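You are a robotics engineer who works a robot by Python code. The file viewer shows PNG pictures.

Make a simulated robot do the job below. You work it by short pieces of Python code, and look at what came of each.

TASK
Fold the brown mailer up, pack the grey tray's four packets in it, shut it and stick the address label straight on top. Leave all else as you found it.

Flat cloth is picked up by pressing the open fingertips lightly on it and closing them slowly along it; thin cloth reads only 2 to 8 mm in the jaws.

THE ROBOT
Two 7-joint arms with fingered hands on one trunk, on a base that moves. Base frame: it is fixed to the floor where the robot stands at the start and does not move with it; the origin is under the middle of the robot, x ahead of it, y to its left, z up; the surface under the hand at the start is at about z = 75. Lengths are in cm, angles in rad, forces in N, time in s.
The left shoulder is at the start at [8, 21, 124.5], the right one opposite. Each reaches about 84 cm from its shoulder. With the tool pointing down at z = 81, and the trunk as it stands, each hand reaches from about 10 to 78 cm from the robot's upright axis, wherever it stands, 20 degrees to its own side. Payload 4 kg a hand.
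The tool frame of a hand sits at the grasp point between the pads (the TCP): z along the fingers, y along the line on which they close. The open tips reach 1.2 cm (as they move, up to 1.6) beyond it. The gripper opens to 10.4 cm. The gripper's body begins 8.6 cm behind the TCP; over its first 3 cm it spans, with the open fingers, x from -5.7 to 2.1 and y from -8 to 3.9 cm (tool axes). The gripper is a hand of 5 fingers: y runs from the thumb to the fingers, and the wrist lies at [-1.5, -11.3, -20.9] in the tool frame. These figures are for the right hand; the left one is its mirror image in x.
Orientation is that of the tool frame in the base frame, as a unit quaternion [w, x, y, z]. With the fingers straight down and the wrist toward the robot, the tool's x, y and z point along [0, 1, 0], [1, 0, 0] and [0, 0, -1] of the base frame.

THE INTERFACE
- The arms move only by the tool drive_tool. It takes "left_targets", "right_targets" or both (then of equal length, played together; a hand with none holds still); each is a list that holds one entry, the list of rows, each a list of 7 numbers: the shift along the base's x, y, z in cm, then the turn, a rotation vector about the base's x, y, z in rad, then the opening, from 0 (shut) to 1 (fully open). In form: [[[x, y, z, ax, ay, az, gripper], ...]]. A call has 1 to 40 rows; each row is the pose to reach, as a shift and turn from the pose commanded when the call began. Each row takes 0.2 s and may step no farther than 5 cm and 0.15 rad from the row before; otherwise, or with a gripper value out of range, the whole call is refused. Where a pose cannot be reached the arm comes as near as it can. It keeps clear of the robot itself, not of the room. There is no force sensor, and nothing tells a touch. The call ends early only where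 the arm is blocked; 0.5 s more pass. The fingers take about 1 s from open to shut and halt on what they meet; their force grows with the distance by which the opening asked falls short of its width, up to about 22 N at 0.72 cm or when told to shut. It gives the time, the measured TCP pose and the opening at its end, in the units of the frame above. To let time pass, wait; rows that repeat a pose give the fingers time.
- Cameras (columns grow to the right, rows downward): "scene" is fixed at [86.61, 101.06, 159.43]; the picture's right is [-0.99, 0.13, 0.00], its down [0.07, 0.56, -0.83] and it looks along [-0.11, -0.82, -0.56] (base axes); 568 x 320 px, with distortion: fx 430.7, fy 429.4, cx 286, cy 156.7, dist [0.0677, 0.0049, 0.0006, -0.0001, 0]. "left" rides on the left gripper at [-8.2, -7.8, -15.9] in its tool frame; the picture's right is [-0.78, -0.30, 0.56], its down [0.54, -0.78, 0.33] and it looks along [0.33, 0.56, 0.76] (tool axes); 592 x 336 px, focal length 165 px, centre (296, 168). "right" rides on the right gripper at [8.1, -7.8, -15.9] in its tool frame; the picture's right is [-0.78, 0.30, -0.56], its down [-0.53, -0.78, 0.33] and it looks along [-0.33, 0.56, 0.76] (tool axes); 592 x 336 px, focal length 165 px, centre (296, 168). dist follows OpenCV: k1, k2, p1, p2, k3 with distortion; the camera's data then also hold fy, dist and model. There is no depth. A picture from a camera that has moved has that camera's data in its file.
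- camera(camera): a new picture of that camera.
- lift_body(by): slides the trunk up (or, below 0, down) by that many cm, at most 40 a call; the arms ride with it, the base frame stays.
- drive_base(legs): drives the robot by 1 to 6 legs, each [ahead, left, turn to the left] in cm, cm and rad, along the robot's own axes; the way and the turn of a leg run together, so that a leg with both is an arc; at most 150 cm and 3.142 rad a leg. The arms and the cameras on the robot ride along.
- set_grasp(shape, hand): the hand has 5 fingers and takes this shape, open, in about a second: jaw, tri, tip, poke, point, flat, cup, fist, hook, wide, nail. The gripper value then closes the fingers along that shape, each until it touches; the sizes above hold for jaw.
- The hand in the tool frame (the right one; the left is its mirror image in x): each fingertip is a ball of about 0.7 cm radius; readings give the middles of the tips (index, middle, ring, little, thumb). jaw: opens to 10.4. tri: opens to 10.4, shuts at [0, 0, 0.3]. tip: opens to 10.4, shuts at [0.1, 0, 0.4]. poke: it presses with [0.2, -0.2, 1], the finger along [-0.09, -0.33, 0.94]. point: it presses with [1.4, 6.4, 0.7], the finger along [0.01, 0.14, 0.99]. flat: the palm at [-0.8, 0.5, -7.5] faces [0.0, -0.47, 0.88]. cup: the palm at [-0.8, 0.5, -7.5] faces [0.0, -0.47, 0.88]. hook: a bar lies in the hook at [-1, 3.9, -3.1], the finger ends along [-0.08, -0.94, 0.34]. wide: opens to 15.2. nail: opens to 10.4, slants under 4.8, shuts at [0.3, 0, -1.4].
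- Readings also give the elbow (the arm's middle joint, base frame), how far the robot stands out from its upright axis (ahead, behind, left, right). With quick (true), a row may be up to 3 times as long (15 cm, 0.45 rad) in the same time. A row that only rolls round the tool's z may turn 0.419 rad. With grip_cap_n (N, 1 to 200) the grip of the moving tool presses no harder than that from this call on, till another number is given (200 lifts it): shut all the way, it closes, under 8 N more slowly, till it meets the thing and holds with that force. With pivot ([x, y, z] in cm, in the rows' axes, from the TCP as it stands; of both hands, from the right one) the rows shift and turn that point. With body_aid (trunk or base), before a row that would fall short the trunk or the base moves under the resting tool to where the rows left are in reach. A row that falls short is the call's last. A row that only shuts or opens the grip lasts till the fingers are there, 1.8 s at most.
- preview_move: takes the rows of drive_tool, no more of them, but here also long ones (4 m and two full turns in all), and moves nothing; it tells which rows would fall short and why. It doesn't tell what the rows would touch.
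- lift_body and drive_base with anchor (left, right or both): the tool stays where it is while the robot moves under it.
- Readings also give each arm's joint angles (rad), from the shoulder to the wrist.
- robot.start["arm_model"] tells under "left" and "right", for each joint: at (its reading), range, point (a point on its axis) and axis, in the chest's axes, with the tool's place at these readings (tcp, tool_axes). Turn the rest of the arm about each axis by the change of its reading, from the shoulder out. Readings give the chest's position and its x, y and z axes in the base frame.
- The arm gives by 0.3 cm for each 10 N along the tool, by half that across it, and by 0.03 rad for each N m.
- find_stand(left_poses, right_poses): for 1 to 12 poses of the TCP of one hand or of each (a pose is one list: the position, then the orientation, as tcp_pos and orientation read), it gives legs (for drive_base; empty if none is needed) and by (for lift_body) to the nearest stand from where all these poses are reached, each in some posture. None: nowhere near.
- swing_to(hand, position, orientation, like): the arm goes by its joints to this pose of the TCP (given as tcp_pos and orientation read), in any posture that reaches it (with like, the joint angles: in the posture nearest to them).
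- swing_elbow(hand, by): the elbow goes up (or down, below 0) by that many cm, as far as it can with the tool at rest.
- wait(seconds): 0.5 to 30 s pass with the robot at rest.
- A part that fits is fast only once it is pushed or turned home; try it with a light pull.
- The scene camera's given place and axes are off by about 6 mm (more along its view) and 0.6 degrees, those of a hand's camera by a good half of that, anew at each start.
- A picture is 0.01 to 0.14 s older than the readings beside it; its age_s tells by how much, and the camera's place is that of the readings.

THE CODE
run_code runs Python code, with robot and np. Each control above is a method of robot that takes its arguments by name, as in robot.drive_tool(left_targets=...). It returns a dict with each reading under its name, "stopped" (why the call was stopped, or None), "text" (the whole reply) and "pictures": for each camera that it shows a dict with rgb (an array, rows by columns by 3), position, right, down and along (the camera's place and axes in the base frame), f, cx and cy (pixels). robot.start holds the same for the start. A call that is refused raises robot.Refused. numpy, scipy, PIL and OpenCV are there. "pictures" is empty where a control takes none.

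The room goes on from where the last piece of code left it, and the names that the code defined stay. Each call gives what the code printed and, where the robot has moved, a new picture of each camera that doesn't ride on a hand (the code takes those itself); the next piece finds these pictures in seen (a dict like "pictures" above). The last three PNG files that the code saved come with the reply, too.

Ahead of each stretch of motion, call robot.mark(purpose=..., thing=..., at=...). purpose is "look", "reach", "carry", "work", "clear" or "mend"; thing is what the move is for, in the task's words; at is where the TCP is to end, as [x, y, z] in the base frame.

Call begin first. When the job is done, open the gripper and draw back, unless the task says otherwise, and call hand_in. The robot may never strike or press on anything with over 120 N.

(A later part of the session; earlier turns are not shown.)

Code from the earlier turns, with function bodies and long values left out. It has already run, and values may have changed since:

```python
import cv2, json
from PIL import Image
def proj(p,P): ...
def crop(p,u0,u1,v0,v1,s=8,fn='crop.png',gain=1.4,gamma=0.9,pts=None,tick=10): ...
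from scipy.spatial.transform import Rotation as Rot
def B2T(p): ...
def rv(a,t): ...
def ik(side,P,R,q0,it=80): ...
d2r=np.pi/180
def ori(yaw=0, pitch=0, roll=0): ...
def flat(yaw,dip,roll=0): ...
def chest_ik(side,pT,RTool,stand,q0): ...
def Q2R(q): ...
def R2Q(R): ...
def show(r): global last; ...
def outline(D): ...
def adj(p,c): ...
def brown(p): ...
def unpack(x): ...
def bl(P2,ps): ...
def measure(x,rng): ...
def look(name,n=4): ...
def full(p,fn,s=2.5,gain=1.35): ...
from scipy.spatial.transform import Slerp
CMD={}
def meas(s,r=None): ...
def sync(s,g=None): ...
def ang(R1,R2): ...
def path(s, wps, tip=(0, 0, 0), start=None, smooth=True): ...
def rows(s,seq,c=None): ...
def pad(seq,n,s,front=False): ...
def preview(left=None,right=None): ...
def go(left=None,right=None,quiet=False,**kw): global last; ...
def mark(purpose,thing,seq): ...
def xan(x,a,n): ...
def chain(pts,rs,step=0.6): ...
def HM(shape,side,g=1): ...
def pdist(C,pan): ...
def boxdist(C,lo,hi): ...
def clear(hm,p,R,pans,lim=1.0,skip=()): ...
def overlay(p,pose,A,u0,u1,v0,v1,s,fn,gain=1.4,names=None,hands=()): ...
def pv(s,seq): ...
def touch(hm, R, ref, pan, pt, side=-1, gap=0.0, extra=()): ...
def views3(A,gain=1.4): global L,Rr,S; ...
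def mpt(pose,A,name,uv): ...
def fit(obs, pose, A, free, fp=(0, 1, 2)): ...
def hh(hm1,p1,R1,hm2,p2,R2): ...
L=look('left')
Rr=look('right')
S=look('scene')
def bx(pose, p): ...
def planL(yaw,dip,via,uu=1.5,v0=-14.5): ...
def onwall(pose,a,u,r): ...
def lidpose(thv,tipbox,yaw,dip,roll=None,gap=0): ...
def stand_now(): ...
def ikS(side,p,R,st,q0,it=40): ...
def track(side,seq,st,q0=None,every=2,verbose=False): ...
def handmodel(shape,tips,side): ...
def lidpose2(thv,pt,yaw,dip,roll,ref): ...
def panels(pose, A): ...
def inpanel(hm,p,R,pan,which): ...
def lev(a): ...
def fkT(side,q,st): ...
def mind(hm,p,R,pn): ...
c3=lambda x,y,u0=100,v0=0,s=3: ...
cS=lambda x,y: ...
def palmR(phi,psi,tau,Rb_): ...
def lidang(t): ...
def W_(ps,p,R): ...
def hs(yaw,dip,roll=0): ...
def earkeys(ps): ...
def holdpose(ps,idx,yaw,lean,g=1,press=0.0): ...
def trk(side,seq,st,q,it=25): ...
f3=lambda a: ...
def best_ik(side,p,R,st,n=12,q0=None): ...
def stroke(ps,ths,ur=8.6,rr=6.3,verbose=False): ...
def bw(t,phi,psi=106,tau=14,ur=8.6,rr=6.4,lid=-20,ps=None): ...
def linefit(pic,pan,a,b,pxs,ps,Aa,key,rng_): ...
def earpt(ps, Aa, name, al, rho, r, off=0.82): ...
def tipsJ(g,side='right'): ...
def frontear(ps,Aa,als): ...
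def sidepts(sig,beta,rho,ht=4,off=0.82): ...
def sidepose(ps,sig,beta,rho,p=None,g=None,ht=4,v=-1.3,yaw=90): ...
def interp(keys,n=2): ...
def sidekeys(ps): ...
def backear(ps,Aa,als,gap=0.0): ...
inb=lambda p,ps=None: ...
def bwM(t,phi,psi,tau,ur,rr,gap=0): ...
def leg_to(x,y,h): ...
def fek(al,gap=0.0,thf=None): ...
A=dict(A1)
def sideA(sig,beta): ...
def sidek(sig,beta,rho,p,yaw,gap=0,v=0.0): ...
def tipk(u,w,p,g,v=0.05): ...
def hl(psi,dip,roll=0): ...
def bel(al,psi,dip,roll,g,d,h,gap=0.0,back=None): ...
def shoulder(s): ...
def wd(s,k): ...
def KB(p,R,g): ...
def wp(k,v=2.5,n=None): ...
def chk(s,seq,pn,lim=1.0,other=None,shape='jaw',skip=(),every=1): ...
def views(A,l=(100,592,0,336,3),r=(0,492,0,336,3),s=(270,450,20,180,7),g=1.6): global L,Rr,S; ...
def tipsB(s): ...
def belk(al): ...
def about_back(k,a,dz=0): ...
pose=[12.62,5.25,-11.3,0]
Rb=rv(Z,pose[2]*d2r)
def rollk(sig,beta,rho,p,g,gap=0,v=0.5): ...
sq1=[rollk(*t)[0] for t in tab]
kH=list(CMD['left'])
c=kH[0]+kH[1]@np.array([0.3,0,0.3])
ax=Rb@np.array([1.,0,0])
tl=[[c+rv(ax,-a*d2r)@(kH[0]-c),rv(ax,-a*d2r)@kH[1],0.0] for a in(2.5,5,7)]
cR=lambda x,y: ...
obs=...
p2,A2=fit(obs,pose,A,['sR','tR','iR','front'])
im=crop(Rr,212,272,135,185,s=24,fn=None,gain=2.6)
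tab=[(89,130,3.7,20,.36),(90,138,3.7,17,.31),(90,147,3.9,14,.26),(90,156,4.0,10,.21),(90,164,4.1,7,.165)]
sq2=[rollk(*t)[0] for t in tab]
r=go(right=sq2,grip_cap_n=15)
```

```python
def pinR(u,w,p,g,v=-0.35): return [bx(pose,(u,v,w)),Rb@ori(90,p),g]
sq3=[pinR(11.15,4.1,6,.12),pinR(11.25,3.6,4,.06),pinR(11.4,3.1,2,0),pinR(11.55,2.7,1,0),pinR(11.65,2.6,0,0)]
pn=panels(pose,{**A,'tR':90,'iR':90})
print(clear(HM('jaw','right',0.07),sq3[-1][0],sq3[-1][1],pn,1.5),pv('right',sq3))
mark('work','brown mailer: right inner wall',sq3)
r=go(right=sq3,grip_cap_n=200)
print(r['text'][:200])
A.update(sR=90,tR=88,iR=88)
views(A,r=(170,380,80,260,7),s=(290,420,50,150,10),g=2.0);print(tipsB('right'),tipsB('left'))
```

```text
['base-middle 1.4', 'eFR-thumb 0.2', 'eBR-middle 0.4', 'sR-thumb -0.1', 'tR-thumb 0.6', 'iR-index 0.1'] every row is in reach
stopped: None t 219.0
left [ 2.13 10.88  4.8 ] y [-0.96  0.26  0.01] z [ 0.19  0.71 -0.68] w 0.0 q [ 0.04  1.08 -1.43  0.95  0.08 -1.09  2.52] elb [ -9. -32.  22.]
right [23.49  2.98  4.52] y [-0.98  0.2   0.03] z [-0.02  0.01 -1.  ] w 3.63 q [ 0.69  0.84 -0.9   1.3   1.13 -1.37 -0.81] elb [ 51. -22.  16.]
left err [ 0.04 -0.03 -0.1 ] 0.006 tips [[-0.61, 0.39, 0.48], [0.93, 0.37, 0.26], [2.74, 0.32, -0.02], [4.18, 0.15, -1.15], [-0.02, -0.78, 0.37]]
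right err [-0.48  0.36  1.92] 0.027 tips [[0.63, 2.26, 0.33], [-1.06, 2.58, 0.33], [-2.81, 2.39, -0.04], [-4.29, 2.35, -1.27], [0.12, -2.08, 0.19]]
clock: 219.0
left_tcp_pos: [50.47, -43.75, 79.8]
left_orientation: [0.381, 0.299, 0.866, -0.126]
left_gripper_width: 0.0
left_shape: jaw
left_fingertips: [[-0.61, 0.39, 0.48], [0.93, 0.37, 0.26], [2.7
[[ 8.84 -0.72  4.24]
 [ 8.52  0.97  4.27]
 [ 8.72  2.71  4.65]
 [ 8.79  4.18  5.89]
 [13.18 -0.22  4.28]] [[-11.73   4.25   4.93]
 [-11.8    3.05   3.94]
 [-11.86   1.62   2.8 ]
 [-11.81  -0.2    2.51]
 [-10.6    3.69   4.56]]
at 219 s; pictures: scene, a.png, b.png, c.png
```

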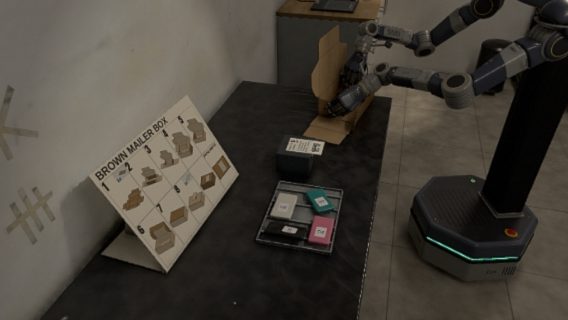

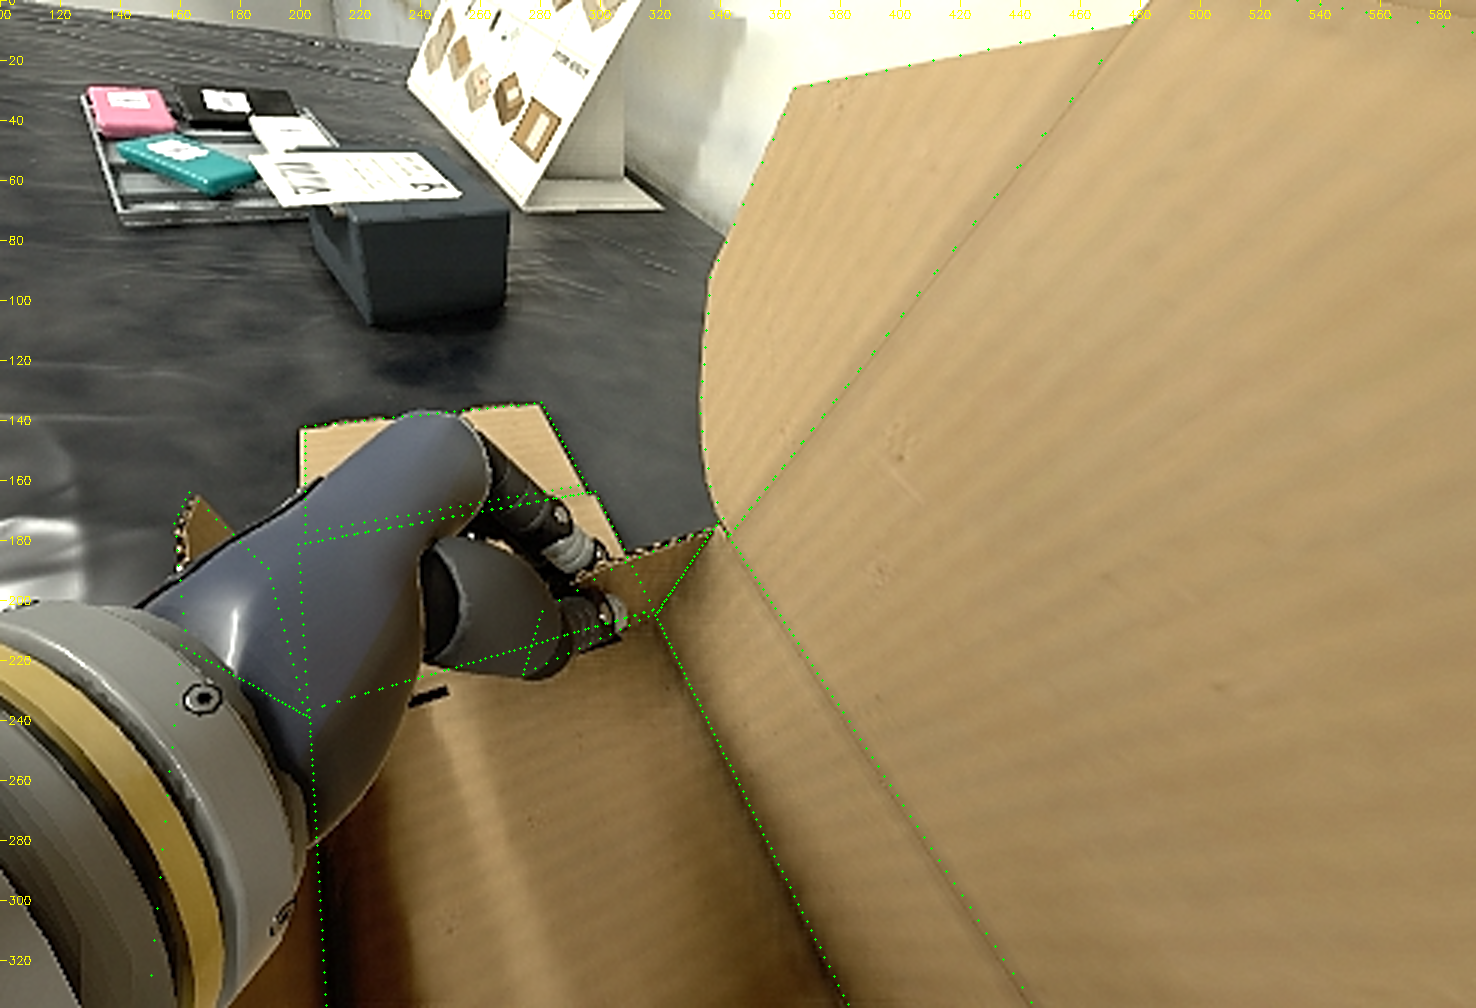

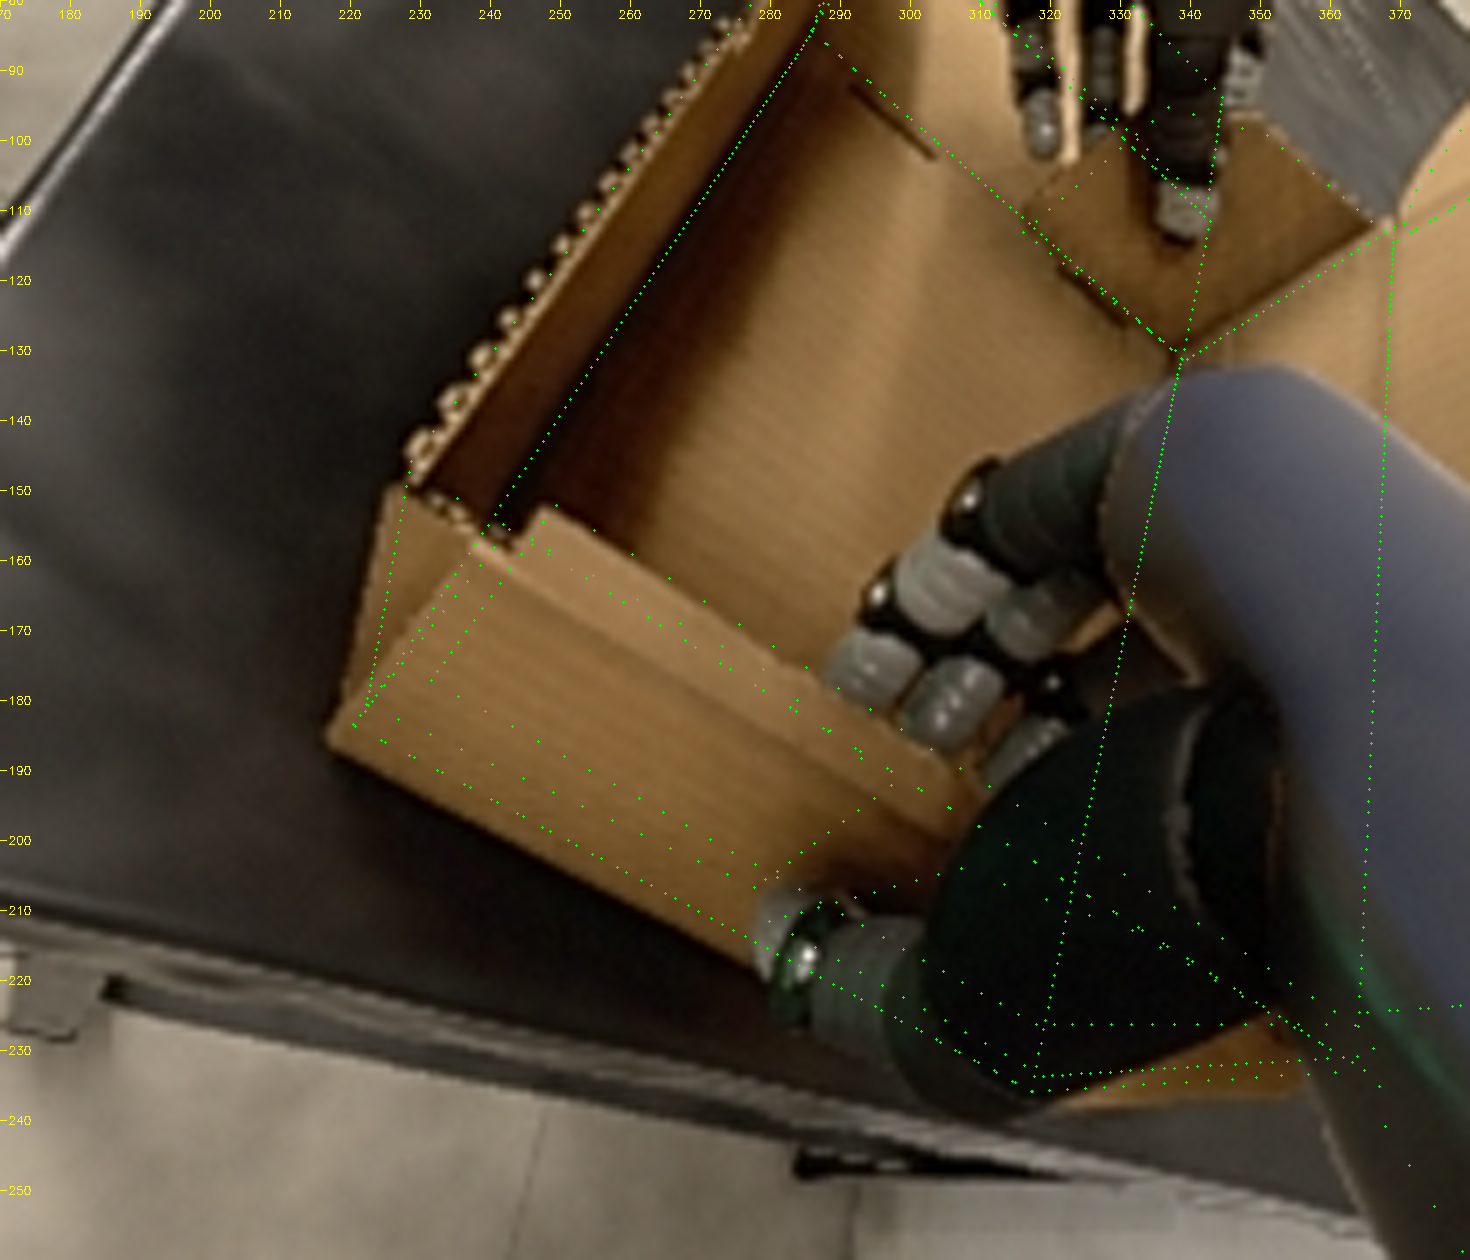

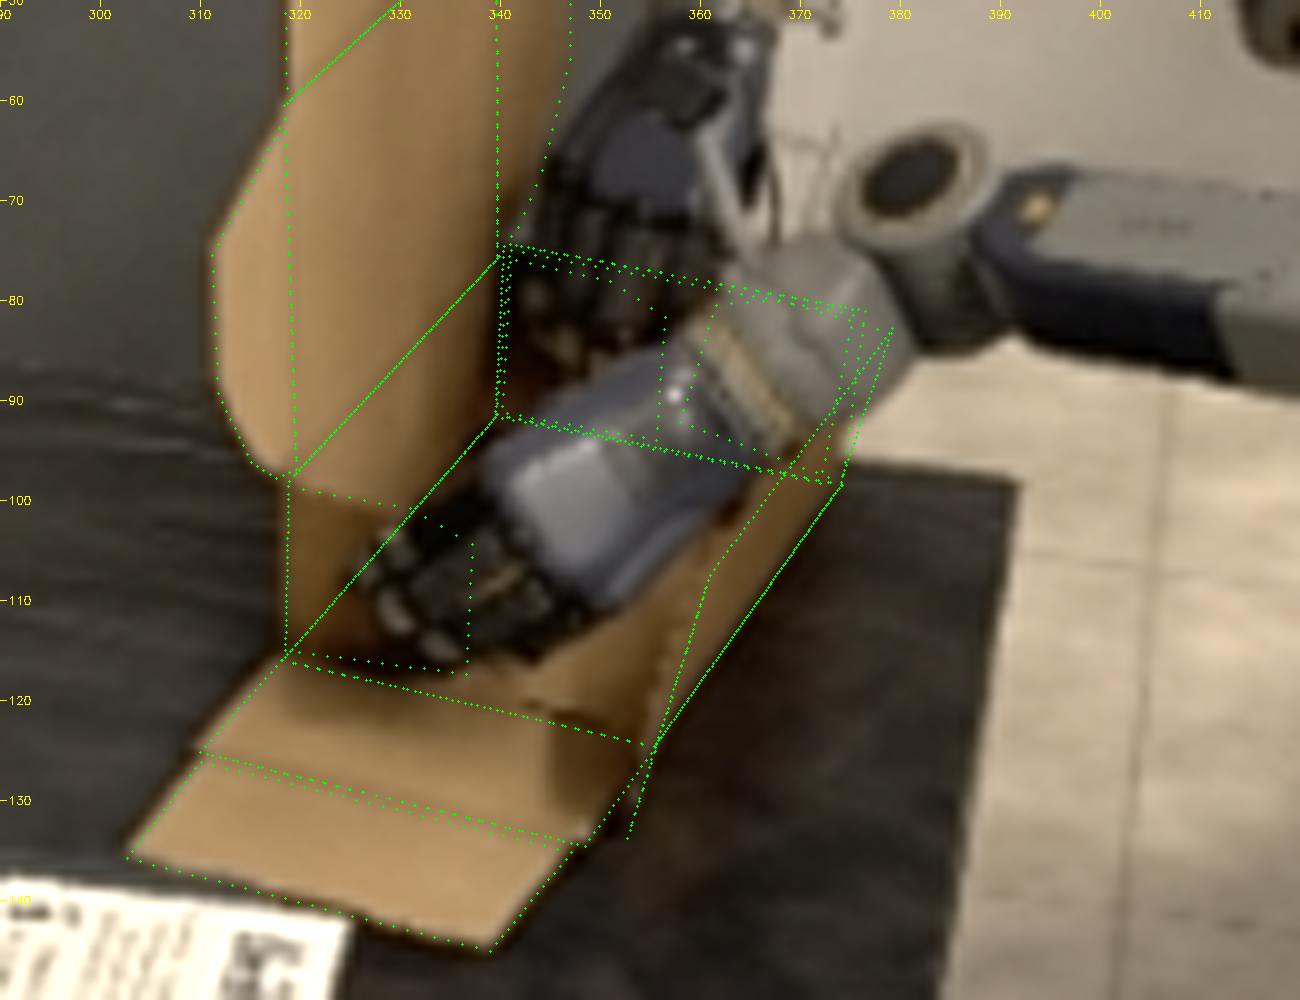

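```python
A.update(sR=89,tR=57,iR=94,front=80,eFL=-10)
def fekL(al,gap=0.0,thf=80,g=None):
    yaw=np.interp(al,[20,70,120,157,175],[10,20,24,22,12]);g=np.interp(al,[20,60,100,138,148,154,158],[0.42,0.5,0.68,0.66,0.52,0.38,0.28]) if g is None else g
    R=Rb@ori(-yaw,np.interp(al,[20,80,120],[2,4,8]));hm=HM('jaw','left',g);pn=panels(pose,{**A,'front':thf,'eFL':al,'back':80,'eBL':85})
    Sx,lab=hm;m=np.isin(lab,['index','middle','ring','little'])
    p=touch((Sx[m],lab[m]),R,tipsJ(g,'left')[0],pn['eFL'],(-11.8-np.interp(al,[20,80,157],[5.2,5.0,5.2]),-7.7-np.interp(al,[-10,20,60,120],[2.2,1.9,1.7,4.0])),gap=gap)
    return [p,R,float(g)],hm,pn
als=[-10,2,14,26,38,50,62,74,86,98,110,122,134,144,152,158]
ks=[fekL(a) for a in als]
hmR_=HM('jaw','right',.35)
chk('left',[k[0] for k in ks],[k[2] for k in ks],1.0,(hmR_,*meas('right')))
for (k,hm,pn),a in zip(ks,als):
    tp=k[0]+tipsJ(k[2],'left')@k[1].T;Rp,t,_=pn['eFL'];q=(tp-t)@Rp
    print(a,[(round(-x-11.8,1),round(-y-7.7,1),round(z,1)) for x,y,z in q[:4].tolist()],'idx',inb(tp[0]).round(1),'th',inb(tp[4]).round(1))
```

```text
0 [-17.2 -16.    1.5] wd 43.7 ['eFL-ring 0.0', 'table-thumb 0.5'] index/index 23.7
1 [-18.2 -14.6   1.6] wd 45.2 ['eFL-middle 0.0', 'table-thumb 0.7'] index/middle 24.0
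2 [-18.8 -13.1   1.8] wd 46.7 ['eFL-middle 0.0', 'table-thumb 0.8'] index/middle 23.9
3 [-19.  -11.4   2. ] wd 48.3 ['eFL-middle 0.0', 'sL-middle 1.0'] index/middle 23.3
4 [-18.9  -9.9   2.2] wd 49.7 ['eFL-index 0.0'] index/middle 22.5
5 [-18.5  -8.7   2.3] wd 50.8 ['eFL-index 0.0'] index/middle 21.7
6 [-17.8  -7.6   2.5] wd 51.6 ['eFL-index 0.0'] index/middle 20.6
7 [-16.8  -7.    3.1] wd 51.7 ['eFL-index 0.0'] index/middle 19.3
8 [-15.5  -6.8   3.5] wd 51.3 ['eFL-index 0.0'] index/middle 17.9
9 [-14.3  -6.8   3.9] wd 50.5 ['eFL-index 0.0'] index/middle 16.7
10 [-13.1  -7.    4.3] wd 49.8 ['eFL-index 0.0'] index/middle 15.5
11 [-12.   -7.3   4.5] wd 49.0 ['eFL-index 0.0'] index/middle 14.6
12 [-11.   -7.8   4.4] wd 48.0 ['eFL-index 0.0'] index/middle 13.8
13 [-10.1  -7.9   4.4] wd 47.4 ['eFL-index 0.0'] index/middle 13.1
14 [-9.3 -7.8  4.4] wd 47.1 ['eFL-index 0.0'] index/middle 12.5
15 [-8.6 -7.5  4.5] wd 46.9 ['front-thumb 0.4', 'eFL-index 0.0'] index/middle 12.2
-10 [(5.2, 2.2, -4.5), (6.8, 2.1, -3.9), (8.3, 2.4, -3.2), (9.7, 3.9, -2.5)] idx [-16.1 -13.3   1.2] th [-17.8 -19.    1.1]
2 [(5.2, 2.1, -4.1), (6.9, 2.0, -3.8), (8.5, 2.3, -3.5), (10.0, 3.8, -3.1)] idx [-17.1 -11.9   1.4] th [-18.7 -17.6   1.3]
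14 [(5.2, 2.0, -3.7), (6.9, 1.9, -3.9), (8.6, 2.2, -3.8), (10.1, 3.6, -3.7)] idx [-17.7 -10.4   1.5] th [-19.4 -16.    1.4]
26 [(5.2, 1.9, -3.2), (6.8, 1.8, -3.6), (8.5, 2.1, -3.9), (10.0, 3.5, -4.1)] idx [-17.9  -8.6   1.7] th [-19.6 -14.4   1.6]
38 [(5.1, 1.8, -2.8), (6.7, 1.7, -3.5), (8.3, 2.0, -4.1), (9.7, 3.5, -4.6)] idx [-17.6  -7.1   2. ] th [-19.6 -13.    1.8]
50 [(5.1, 1.7, -2.5), (6.5, 1.6, -3.5), (8.0, 1.9, -4.3), (9.3, 3.4, -5.1)] idx [-17.   -5.8   2.1] th [-19.4 -11.8   1.9]
62 [(5.1, 1.8, -2.2), (6.3, 1.6, -3.4), (7.6, 1.9, -4.4), (8.8, 3.4, -5.5)] idx [-16.1  -4.6   2.3] th [-18.8 -10.9   2. ]
74 [(5.0, 2.2, -1.8), (6.0, 2.1, -3.2), (7.1, 2.4, -4.5), (8.1, 3.9, -5.7)] idx [-14.9  -3.8   3. ] th [-18.1 -10.5   2.6]
86 [(5.0, 2.7, -1.4), (5.7, 2.5, -2.9), (6.6, 2.8, -4.4), (7.3, 4.4, -5.9)] idx [-13.6  -3.3   3.5] th [-17.  -10.5   3. ]
98 [(5.0, 3.2, -1.1), (5.5, 3.0, -2.7), (6.0, 3.3, -4.3), (6.3, 4.8, -5.9)] idx [-12.2  -3.2   4. ] th [-15.9 -10.8   3.2]
110 [(5.1, 3.6, -0.9), (5.2, 3.4, -2.5), (5.4, 3.7, -4.2), (5.4, 5.3, -5.8)] idx [-10.9  -3.3   4.4] th [-14.8 -10.9   3.5]
122 [(5.1, 4.0, -0.8), (4.9, 3.8, -2.5), (4.7, 4.1, -4.2), (4.4, 5.7, -5.8)] idx [-9.8 -3.7  4.8] th [-13.7 -11.1   3.7]
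134 [(5.1, 4.0, -0.8), (4.5, 3.8, -2.4), (4.0, 4.1, -4.0), (3.4, 5.7, -5.5)] idx [-8.8 -4.2  4.7] th [-12.7 -11.6   3.6]
144 [(5.2, 4.0, -0.8), (4.3, 3.8, -2.3), (3.5, 4.1, -3.7), (2.6, 5.6, -5.1)] idx [-8.1 -4.8  4.6] th [-11.5 -11.4   3.6]
152 [(5.2, 4.0, -0.8), (4.1, 3.8, -2.1), (3.1, 4.1, -3.5), (2.1, 5.5, -4.7)] idx [-7.6 -5.3  4.5] th [-10.4 -10.5   3.8]
158 [(5.2, 4.0, -0.8), (4.0, 3.9, -2.0), (2.8, 4.2, -3.2), (1.7, 5.5, -4.3)] idx [-7.3 -5.7  4.4] th [-9.4 -9.6  3.9]
at 219 s; pictures: none, as the robot has not moved
```

```python
kS=fekL(-10,gap=0.8)[0];kS[0][2]=1.9
R0=Rb.T@CMD['left'][1];R1=Rb.T@kS[1];Rm=Slerp([0,1],Rot.from_matrix([R0,R1]));print(ang(R0,R1),inb(kS[0]))
M=lambda t:Rm(t).as_matrix()
aL=path('left',[wp(KB((-11.5,3.7,5.1),M(0.0),.22),1,2),wp(KB((-12.3,2.0,9.0),M(0.15),.34),2.4),wp(KB((-14,-3,12),M(0.45),.4),3),wp(KB((-16,-11,12),M(0.8),.42),3),wp(KB((-17.2,-16.8,8),M(0.97),.42),3),wp(kS,2.4)])
chk('left',aL,panels(pose,{**A,'back':82,'eBL':90}),1.5,(hmR_,*meas('right')))
print(pv('left',aL))
```

```text
1.8044326854254753 [-17.09534644 -16.85171782   1.9       ]
0 [-11.5   3.7   4.9] wd 51.7 ['front-palm 1.1', 'eBL-index 0.1'] wrist/palm 10.8
1 [-11.5   3.7   5.1] wd 51.7 ['front-palm 1.3', 'eBL-index 0.6'] wrist/palm 10.9
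2 [-11.8   3.2   6.6] wd 50.2 ['eBL-index 1.1'] wrist/palm 12.9
3 [-12.3   2.1   8.9] wd 48.3 [] thumb/middle 14.4
4 [-12.7   1.1  10. ] wd 46.9 [] thumb/middle 14.9
5 [-13.1  -0.1  11. ] wd 45.8 [] thumb/middle 15.6
6 [-13.5  -1.4  11.7] wd 44.8 [] thumb/middle 16.5
7 [-13.9  -2.7  12. ] wd 44.1 [] thumb/middle 17.6
8 [-14.3  -4.2  12. ] wd 43.5 [] thumb/middle 18.8
9 [-14.7  -5.7  12. ] wd 43.1 [] thumb/index 20.1
10 [-15.1  -7.4  12. ] wd 42.7 [] index/middle 21.3
11 [-15.6  -9.1  12. ] wd 42.4 [] index/middle 21.8
12 [-16.  -11.1  12. ] wd 42.0 [] index/middle 22.6
13 [-16.6 -13.9  10.9] wd 41.1 [] index/index 23.7
14 [-17.1 -16.5   8.8] wd 40.6 [] index/index 24.5
15 [-17.2 -16.8   6.8] wd 41.3 [] index/index 24.1
16 [-17.2 -16.9   4.5] wd 42.0 ['eFL-middle 1.2'] index/index 23.9
17 [-17.1 -16.9   1.9] wd 42.8 ['eFL-ring 0.8', 'table-thumb 0.9'] index/index 23.8
every row is in reach
at 219 s; pictures: scene
```

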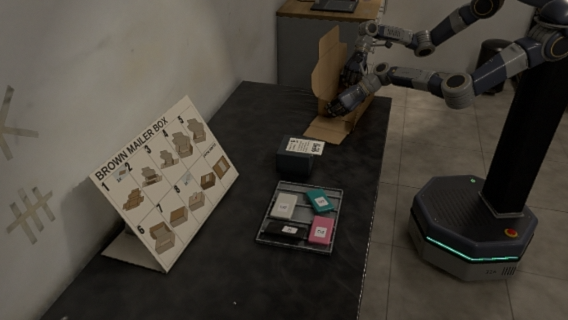

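```python
rR=[pinR(11.4,3.3,1,.15),pinR(11.2,3.9,2,.27,-0.2)]
mark('reach','brown mailer: front left ear',aL)
go(left=aL,right=rR,grip_cap_n=14)
A.update(back=80,eBL=85)
views(A,l=(100,592,0,336,3),r=(170,420,50,260,6),s=(280,430,20,170,8),g=1.8);print(tipsB('right'),tipsB('left'))
```

```text
stopped: None t 223.1
left [-7.49 -7.94  1.81] y [0.37 0.93 0.03] z [ 0.01  0.03 -1.  ] w 4.19 q [ 0.77  1.45 -1.94  1.43  1.52 -0.52 -0.04] elb [-25. -44.  34.]
right [23.45  3.15  4.64] y [-0.98  0.2   0.03] z [-0.03  0.   -1.  ] w 3.32 q [ 0.69  0.85 -0.9   1.3   1.15 -1.37 -0.81] elb [ 51. -22.  16.]
left err [-0.04 -0.02 -0.09] 0.005 tips [[-0.5, 2.85, 0.43], [1.03, 2.82, 0.45], [2.7, 2.98, -0.05], [4.24, 3.14, -1.19], [0.03, -2.89, 0.27]]
right err [-0.11  0.29  0.74] 0.005 tips [[0.63, 2.26, 0.33], [-1.1, 2.38, 0.31], [-2.86, 2.36, 0.02], [-4.29, 2.35, -1.27], [0.16, -2.06, 0.21]]
[[ 8.76 -0.56  4.39]
 [ 8.65  1.17  4.41]
 [ 8.69  2.93  4.69]
 [ 8.75  4.36  5.98]
 [13.09 -0.11  4.36]] [[-16.14 -14.15   1.47]
 [-17.65 -13.91   1.45]
 [-19.27 -13.47   1.95]
 [-20.76 -13.08   3.1 ]
 [-17.67 -19.71   1.45]]
at 223 s; pictures: scene, a.png, b.png, c.png
```

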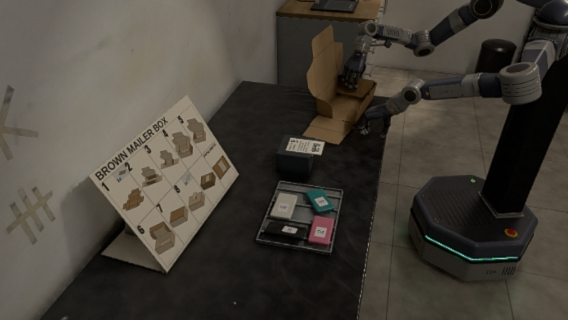

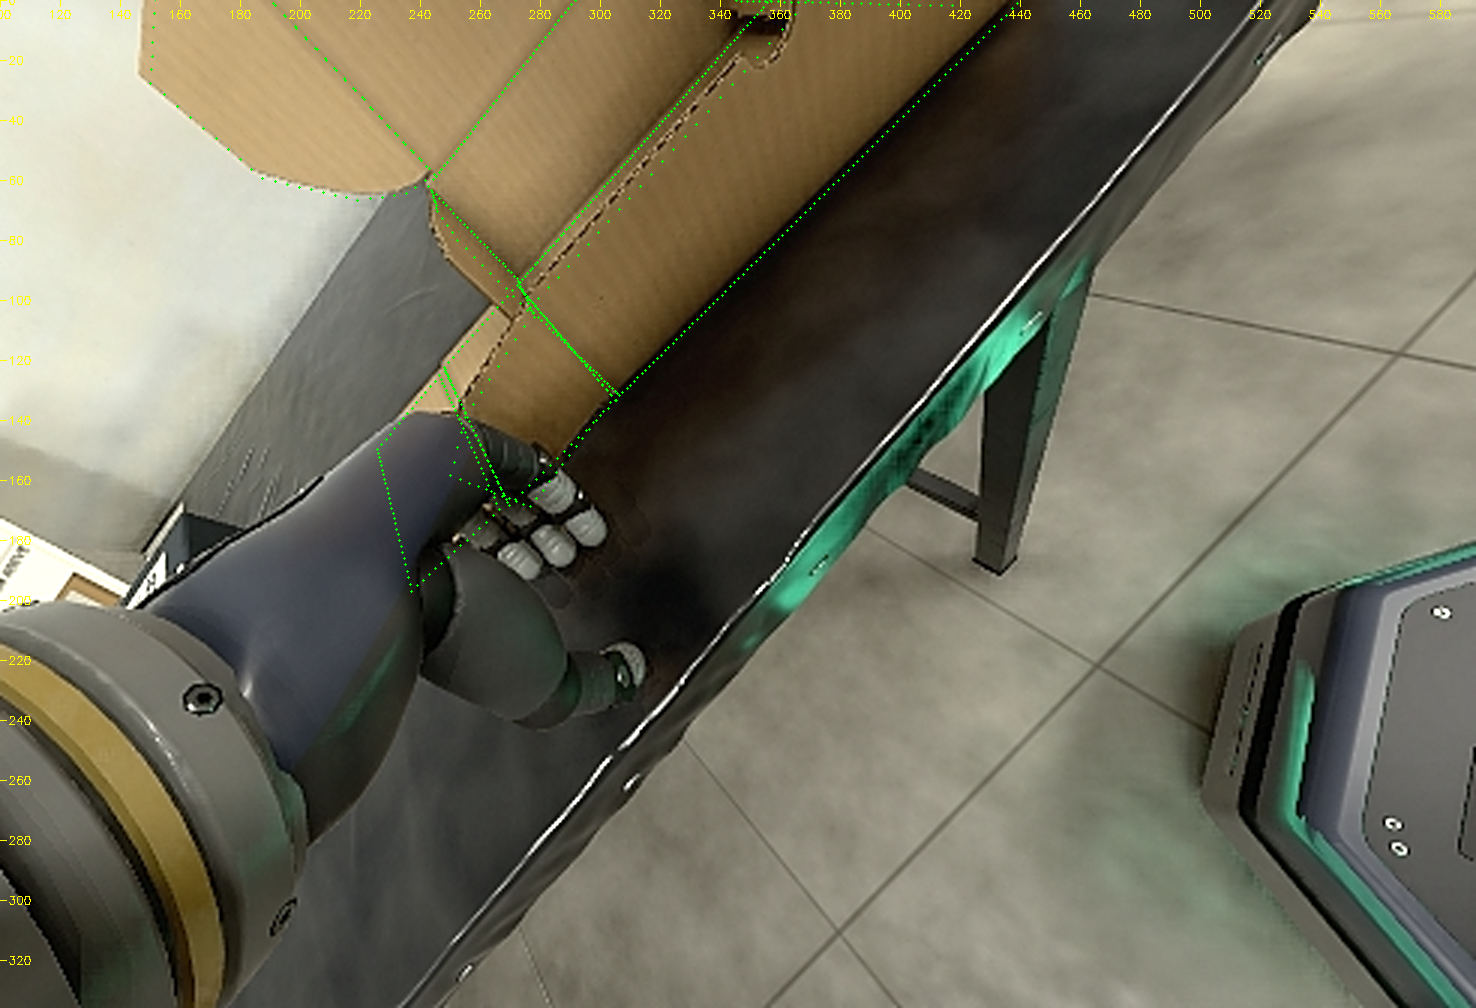

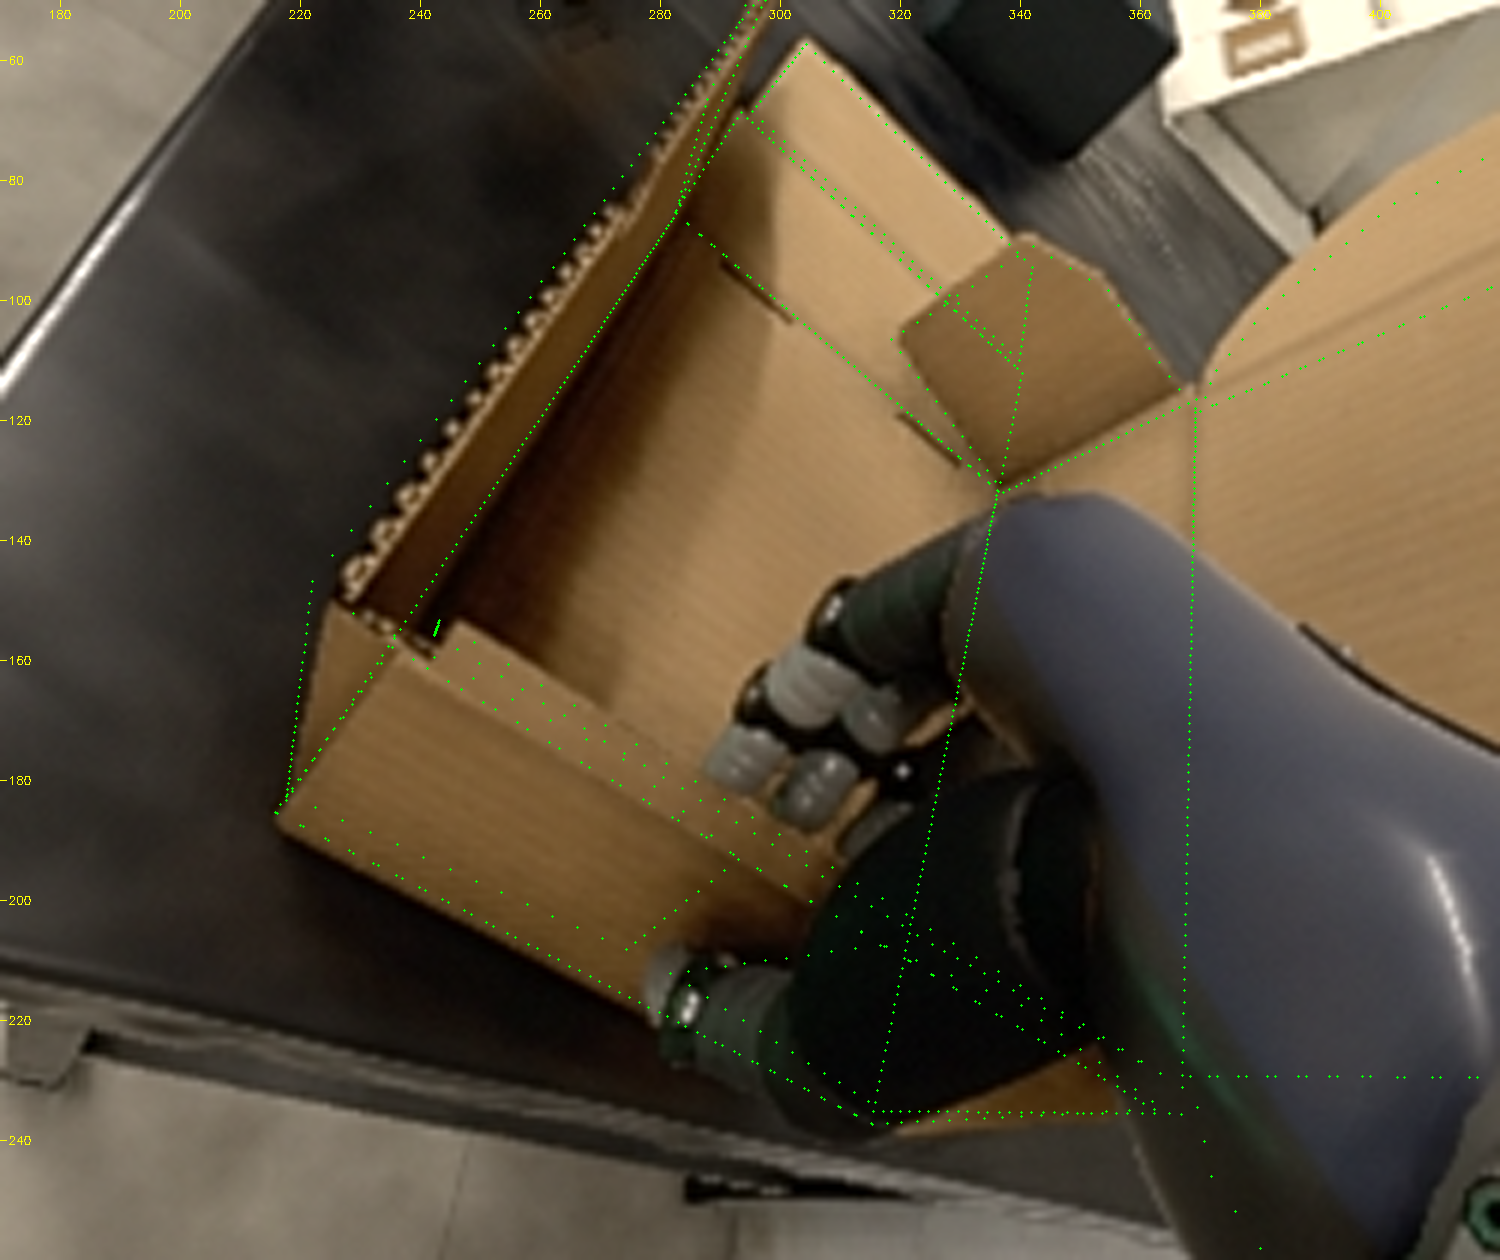

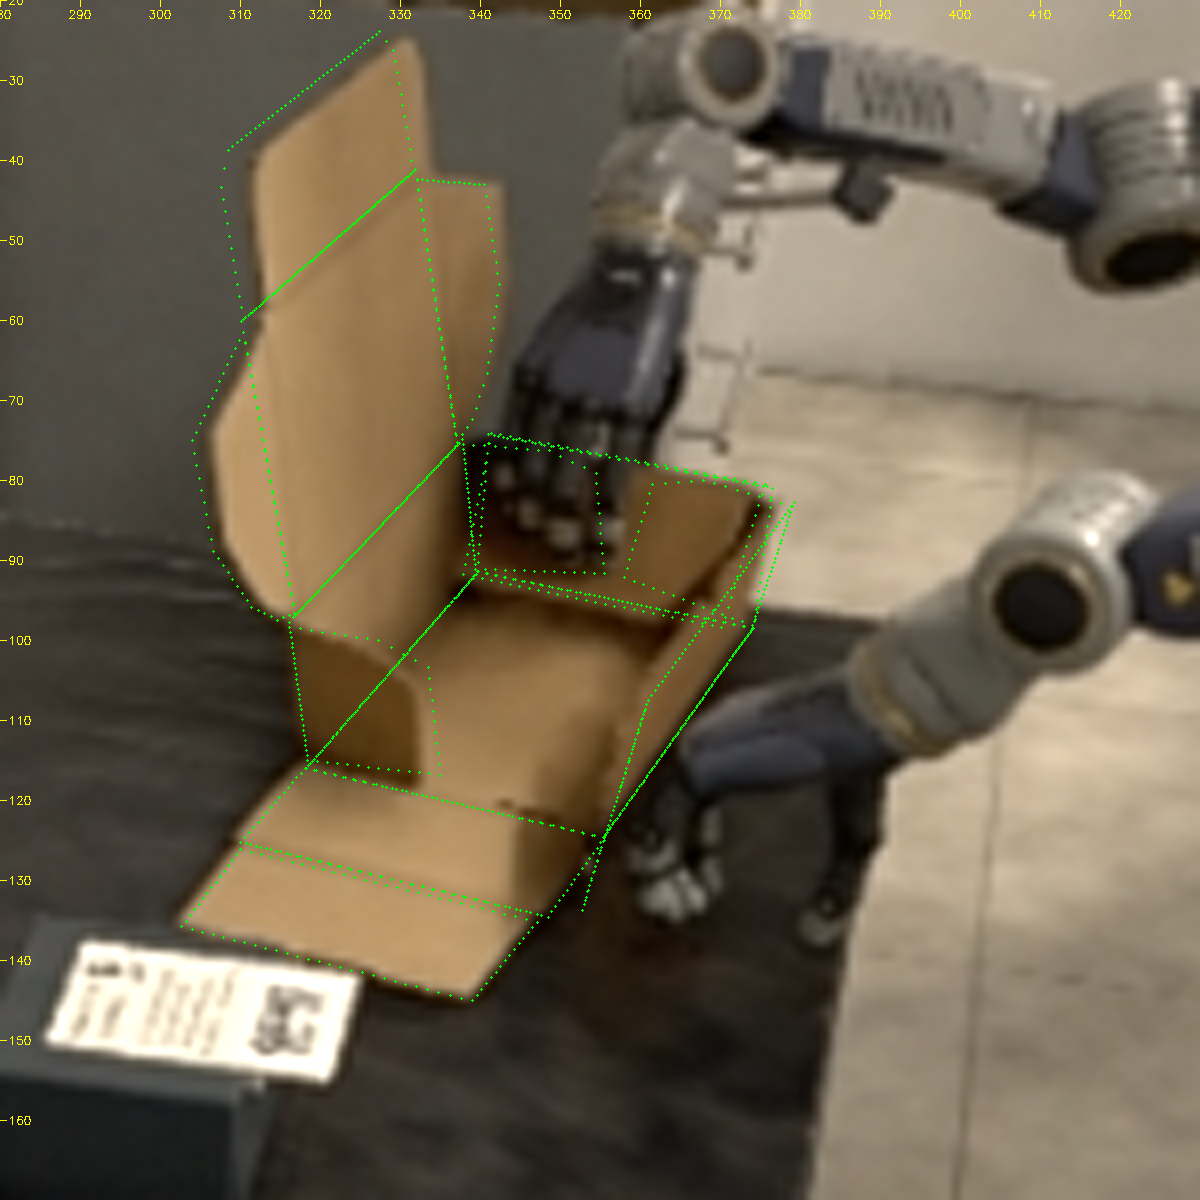

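```python
crop(S,325,385,68,112,s=22,fn='a.png',gain=3.0,gamma=0.7)
cR=lambda x,y:(170+x/6,50+y/6);cS8=lambda x,y:(280+x/8,20+y/8)
obs=[(Rr,'sR',(12.1,-7.75),cR(278,823)),(Rr,'sR',(20.1,-7.75),cR(408,652)),(Rr,'front',(11.8,-15.43),cR(345,585)),(Rr,'iR',(20.72,-7.45),cR(453,624)),
(Rr,'iL',(-28.28,-7.1),cR(806,38)),(Rr,'base',(-11.8,7.7),cR(1001,490)),(Rr,'back',(-11.8,15.45),cR(1190,385)),(Rr,'eBL',(-19.1,8),cR(899,338)),
(L,'front',(-11.8,-7.7),c3(612,393)),(L,'front',(-11.8,-15.43),c3(526,303)),(L,'back',(-11.8,15.45),c3(429,178)),
(S,'tuck',(9.9,37.6),cS8(408,42)),(S,'tuck',(-9.9,37.6),cS8(258,165)),(S,'iL',(-28.28,7.1),cS8(182,925)),(S,'iL',(-28.28,-7.1),cS8(475,1000)),(S,'eBL',(-19.1,8),cS8(418,777))]
p2,A2=fit(obs,pose,A,['sR','tR','front','back','eBL'])
overlay(S,p2,A2,325,385,68,112,22,'b.png',3.0,names=['iR','base','tR'])
```

```text
pose [ 12.63   5.42 -11.3    0.  ] {'sR': np.float64(89.3), 'tR': np.float64(56.3), 'front': np.float64(81.6), 'back': np.float64(83.1), 'eBL': np.float64(76.5)} res [ 1.  -1.3 -0.3 -0.2 -0.8  1.7 -0.1  0.   0.5  1.5 -0.2  1.3  0.5  1.4
 -0.7 -0.5  2.   0.5 -0.3  0.6 -0.3  3.1  0.5 -1.5 -0.7 -1.  -0.5  0.2
 -0.8  0.   1.1  1.8]
at 223 s; pictures: a.png, b.png
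```

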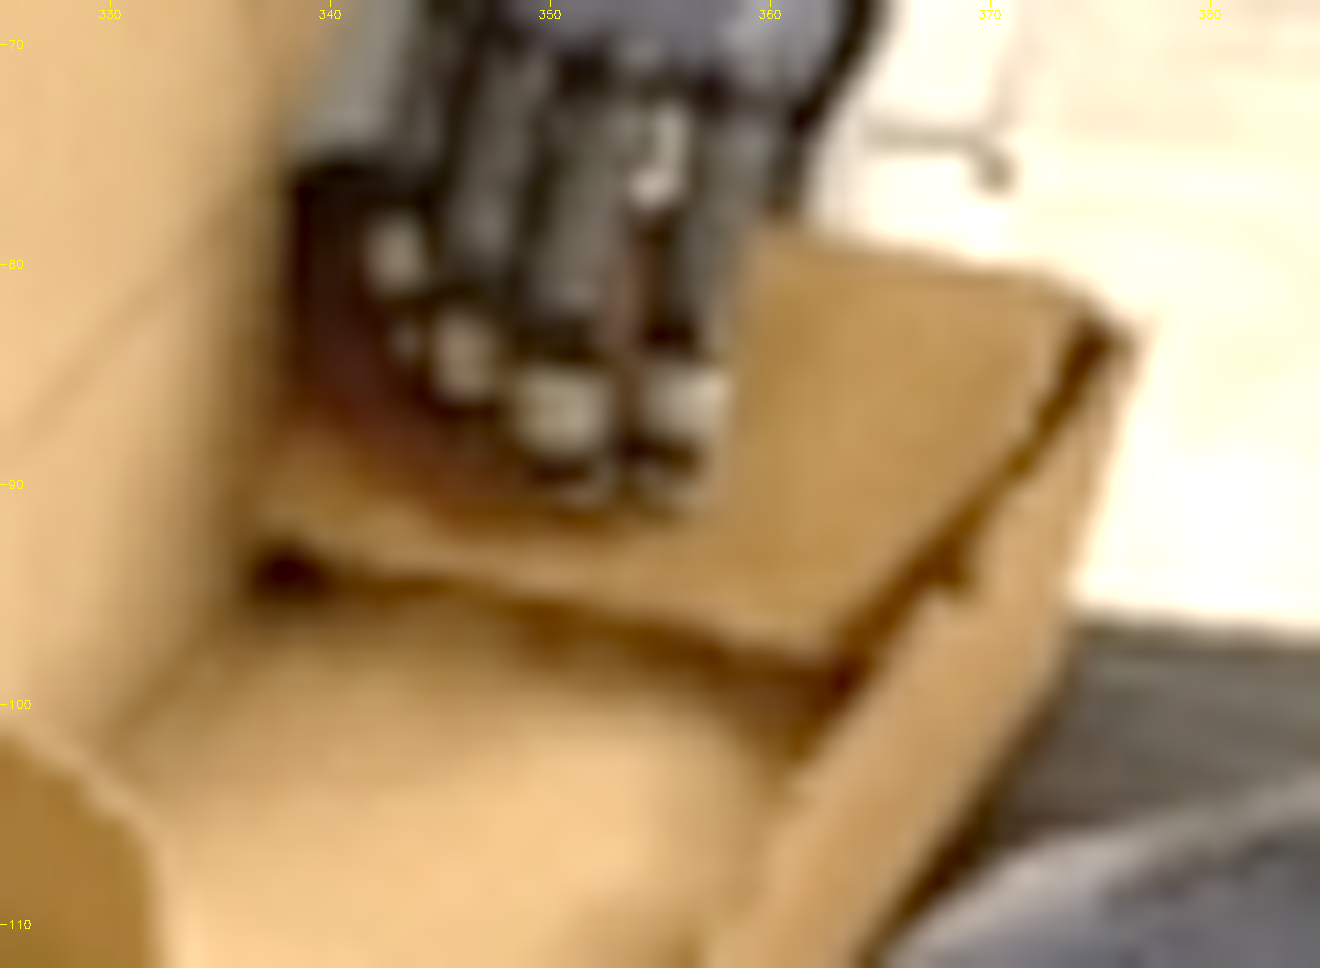

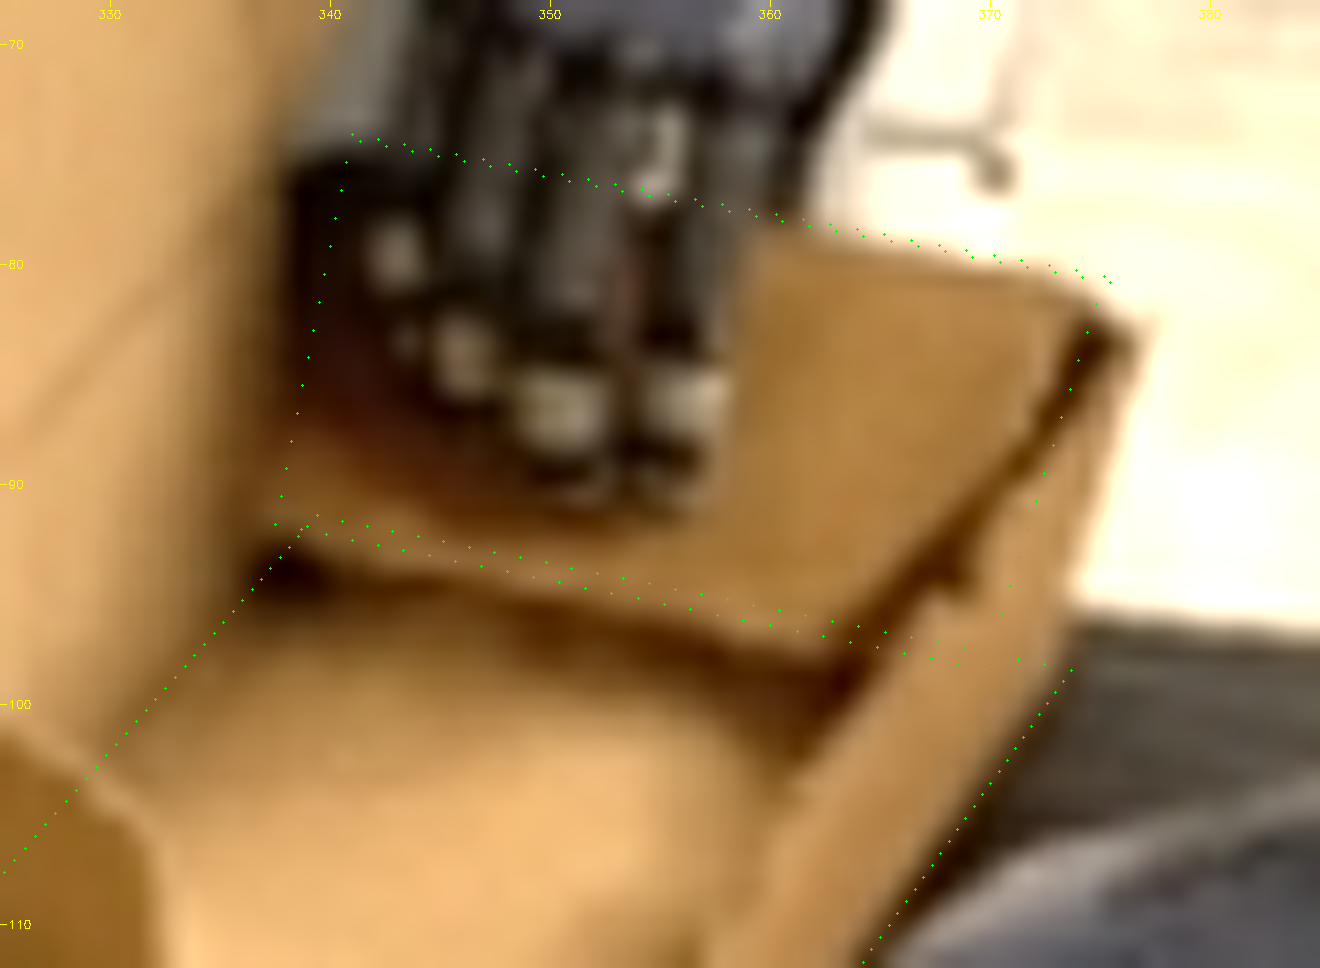

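```python
pose=[12.62,5.35,-11.3,0];A.update(front=82,back=83,eBL=77,tR=56,iR=96)
ks=[fekL(a,thf=82) for a in als]
sw=[k[0] for k in ks]
for k in sw: k[0][2]=max(k[0][2],1.85)
print(pv('left',sw))
mark('work','brown mailer: front left ear',sw)
go(left=sw)
A.update(eFL=158)
views(A,l=(150,480,60,300,4),r=(170,420,30,240,6),s=(280,430,20,170,8),g=1.8);print(tipsB('right'),tipsB('left'))
```

```text
every row is in reach
stopped: None t 226.7
left [ 2.82 -0.14  4.37] y [0.54 0.83 0.13] z [ 0.07  0.11 -0.99] w 3.25 q [ 0.48  1.38 -1.78  1.21  1.67 -0.55 -0.28] elb [-20. -37.  31.]
right [23.37  3.1   4.62] y [-0.98  0.2   0.04] z [-0.03  0.01 -1.  ] w 3.28 q [ 0.69  0.85 -0.9   1.3   1.14 -1.36 -0.81] elb [ 51. -22.  16.]
left err [ 0.13  0.06 -0.04] 0.007 tips [[-0.47, 2.18, 0.28], [1.12, 2.29, 0.29], [2.67, 2.52, 0.01], [4.25, 2.65, -1.28], [-0.15, -1.23, 0.01]]
right err [-0.2   0.24  0.72] 0.005 tips [[0.53, 2.19, 0.22], [-1.1, 2.38, 0.31], [-2.79, 2.21, 0.01], [-4.36, 2.12, -1.27], [0.14, -1.95, 0.25]]
[[ 8.78 -0.62  4.48]
 [ 8.59  1.01  4.4 ]
 [ 8.78  2.7   4.69]
 [ 8.93  4.27  5.97]
 [12.92 -0.25  4.3 ]] [[ -7.28  -5.44   4.38]
 [ -8.72  -4.75   4.39]
 [-10.09  -4.     4.69]
 [-11.58  -3.46   5.99]
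 [ -8.84  -8.5    4.2 ]]
at 227 s; pictures: scene, a.png, b.png, c.png
```

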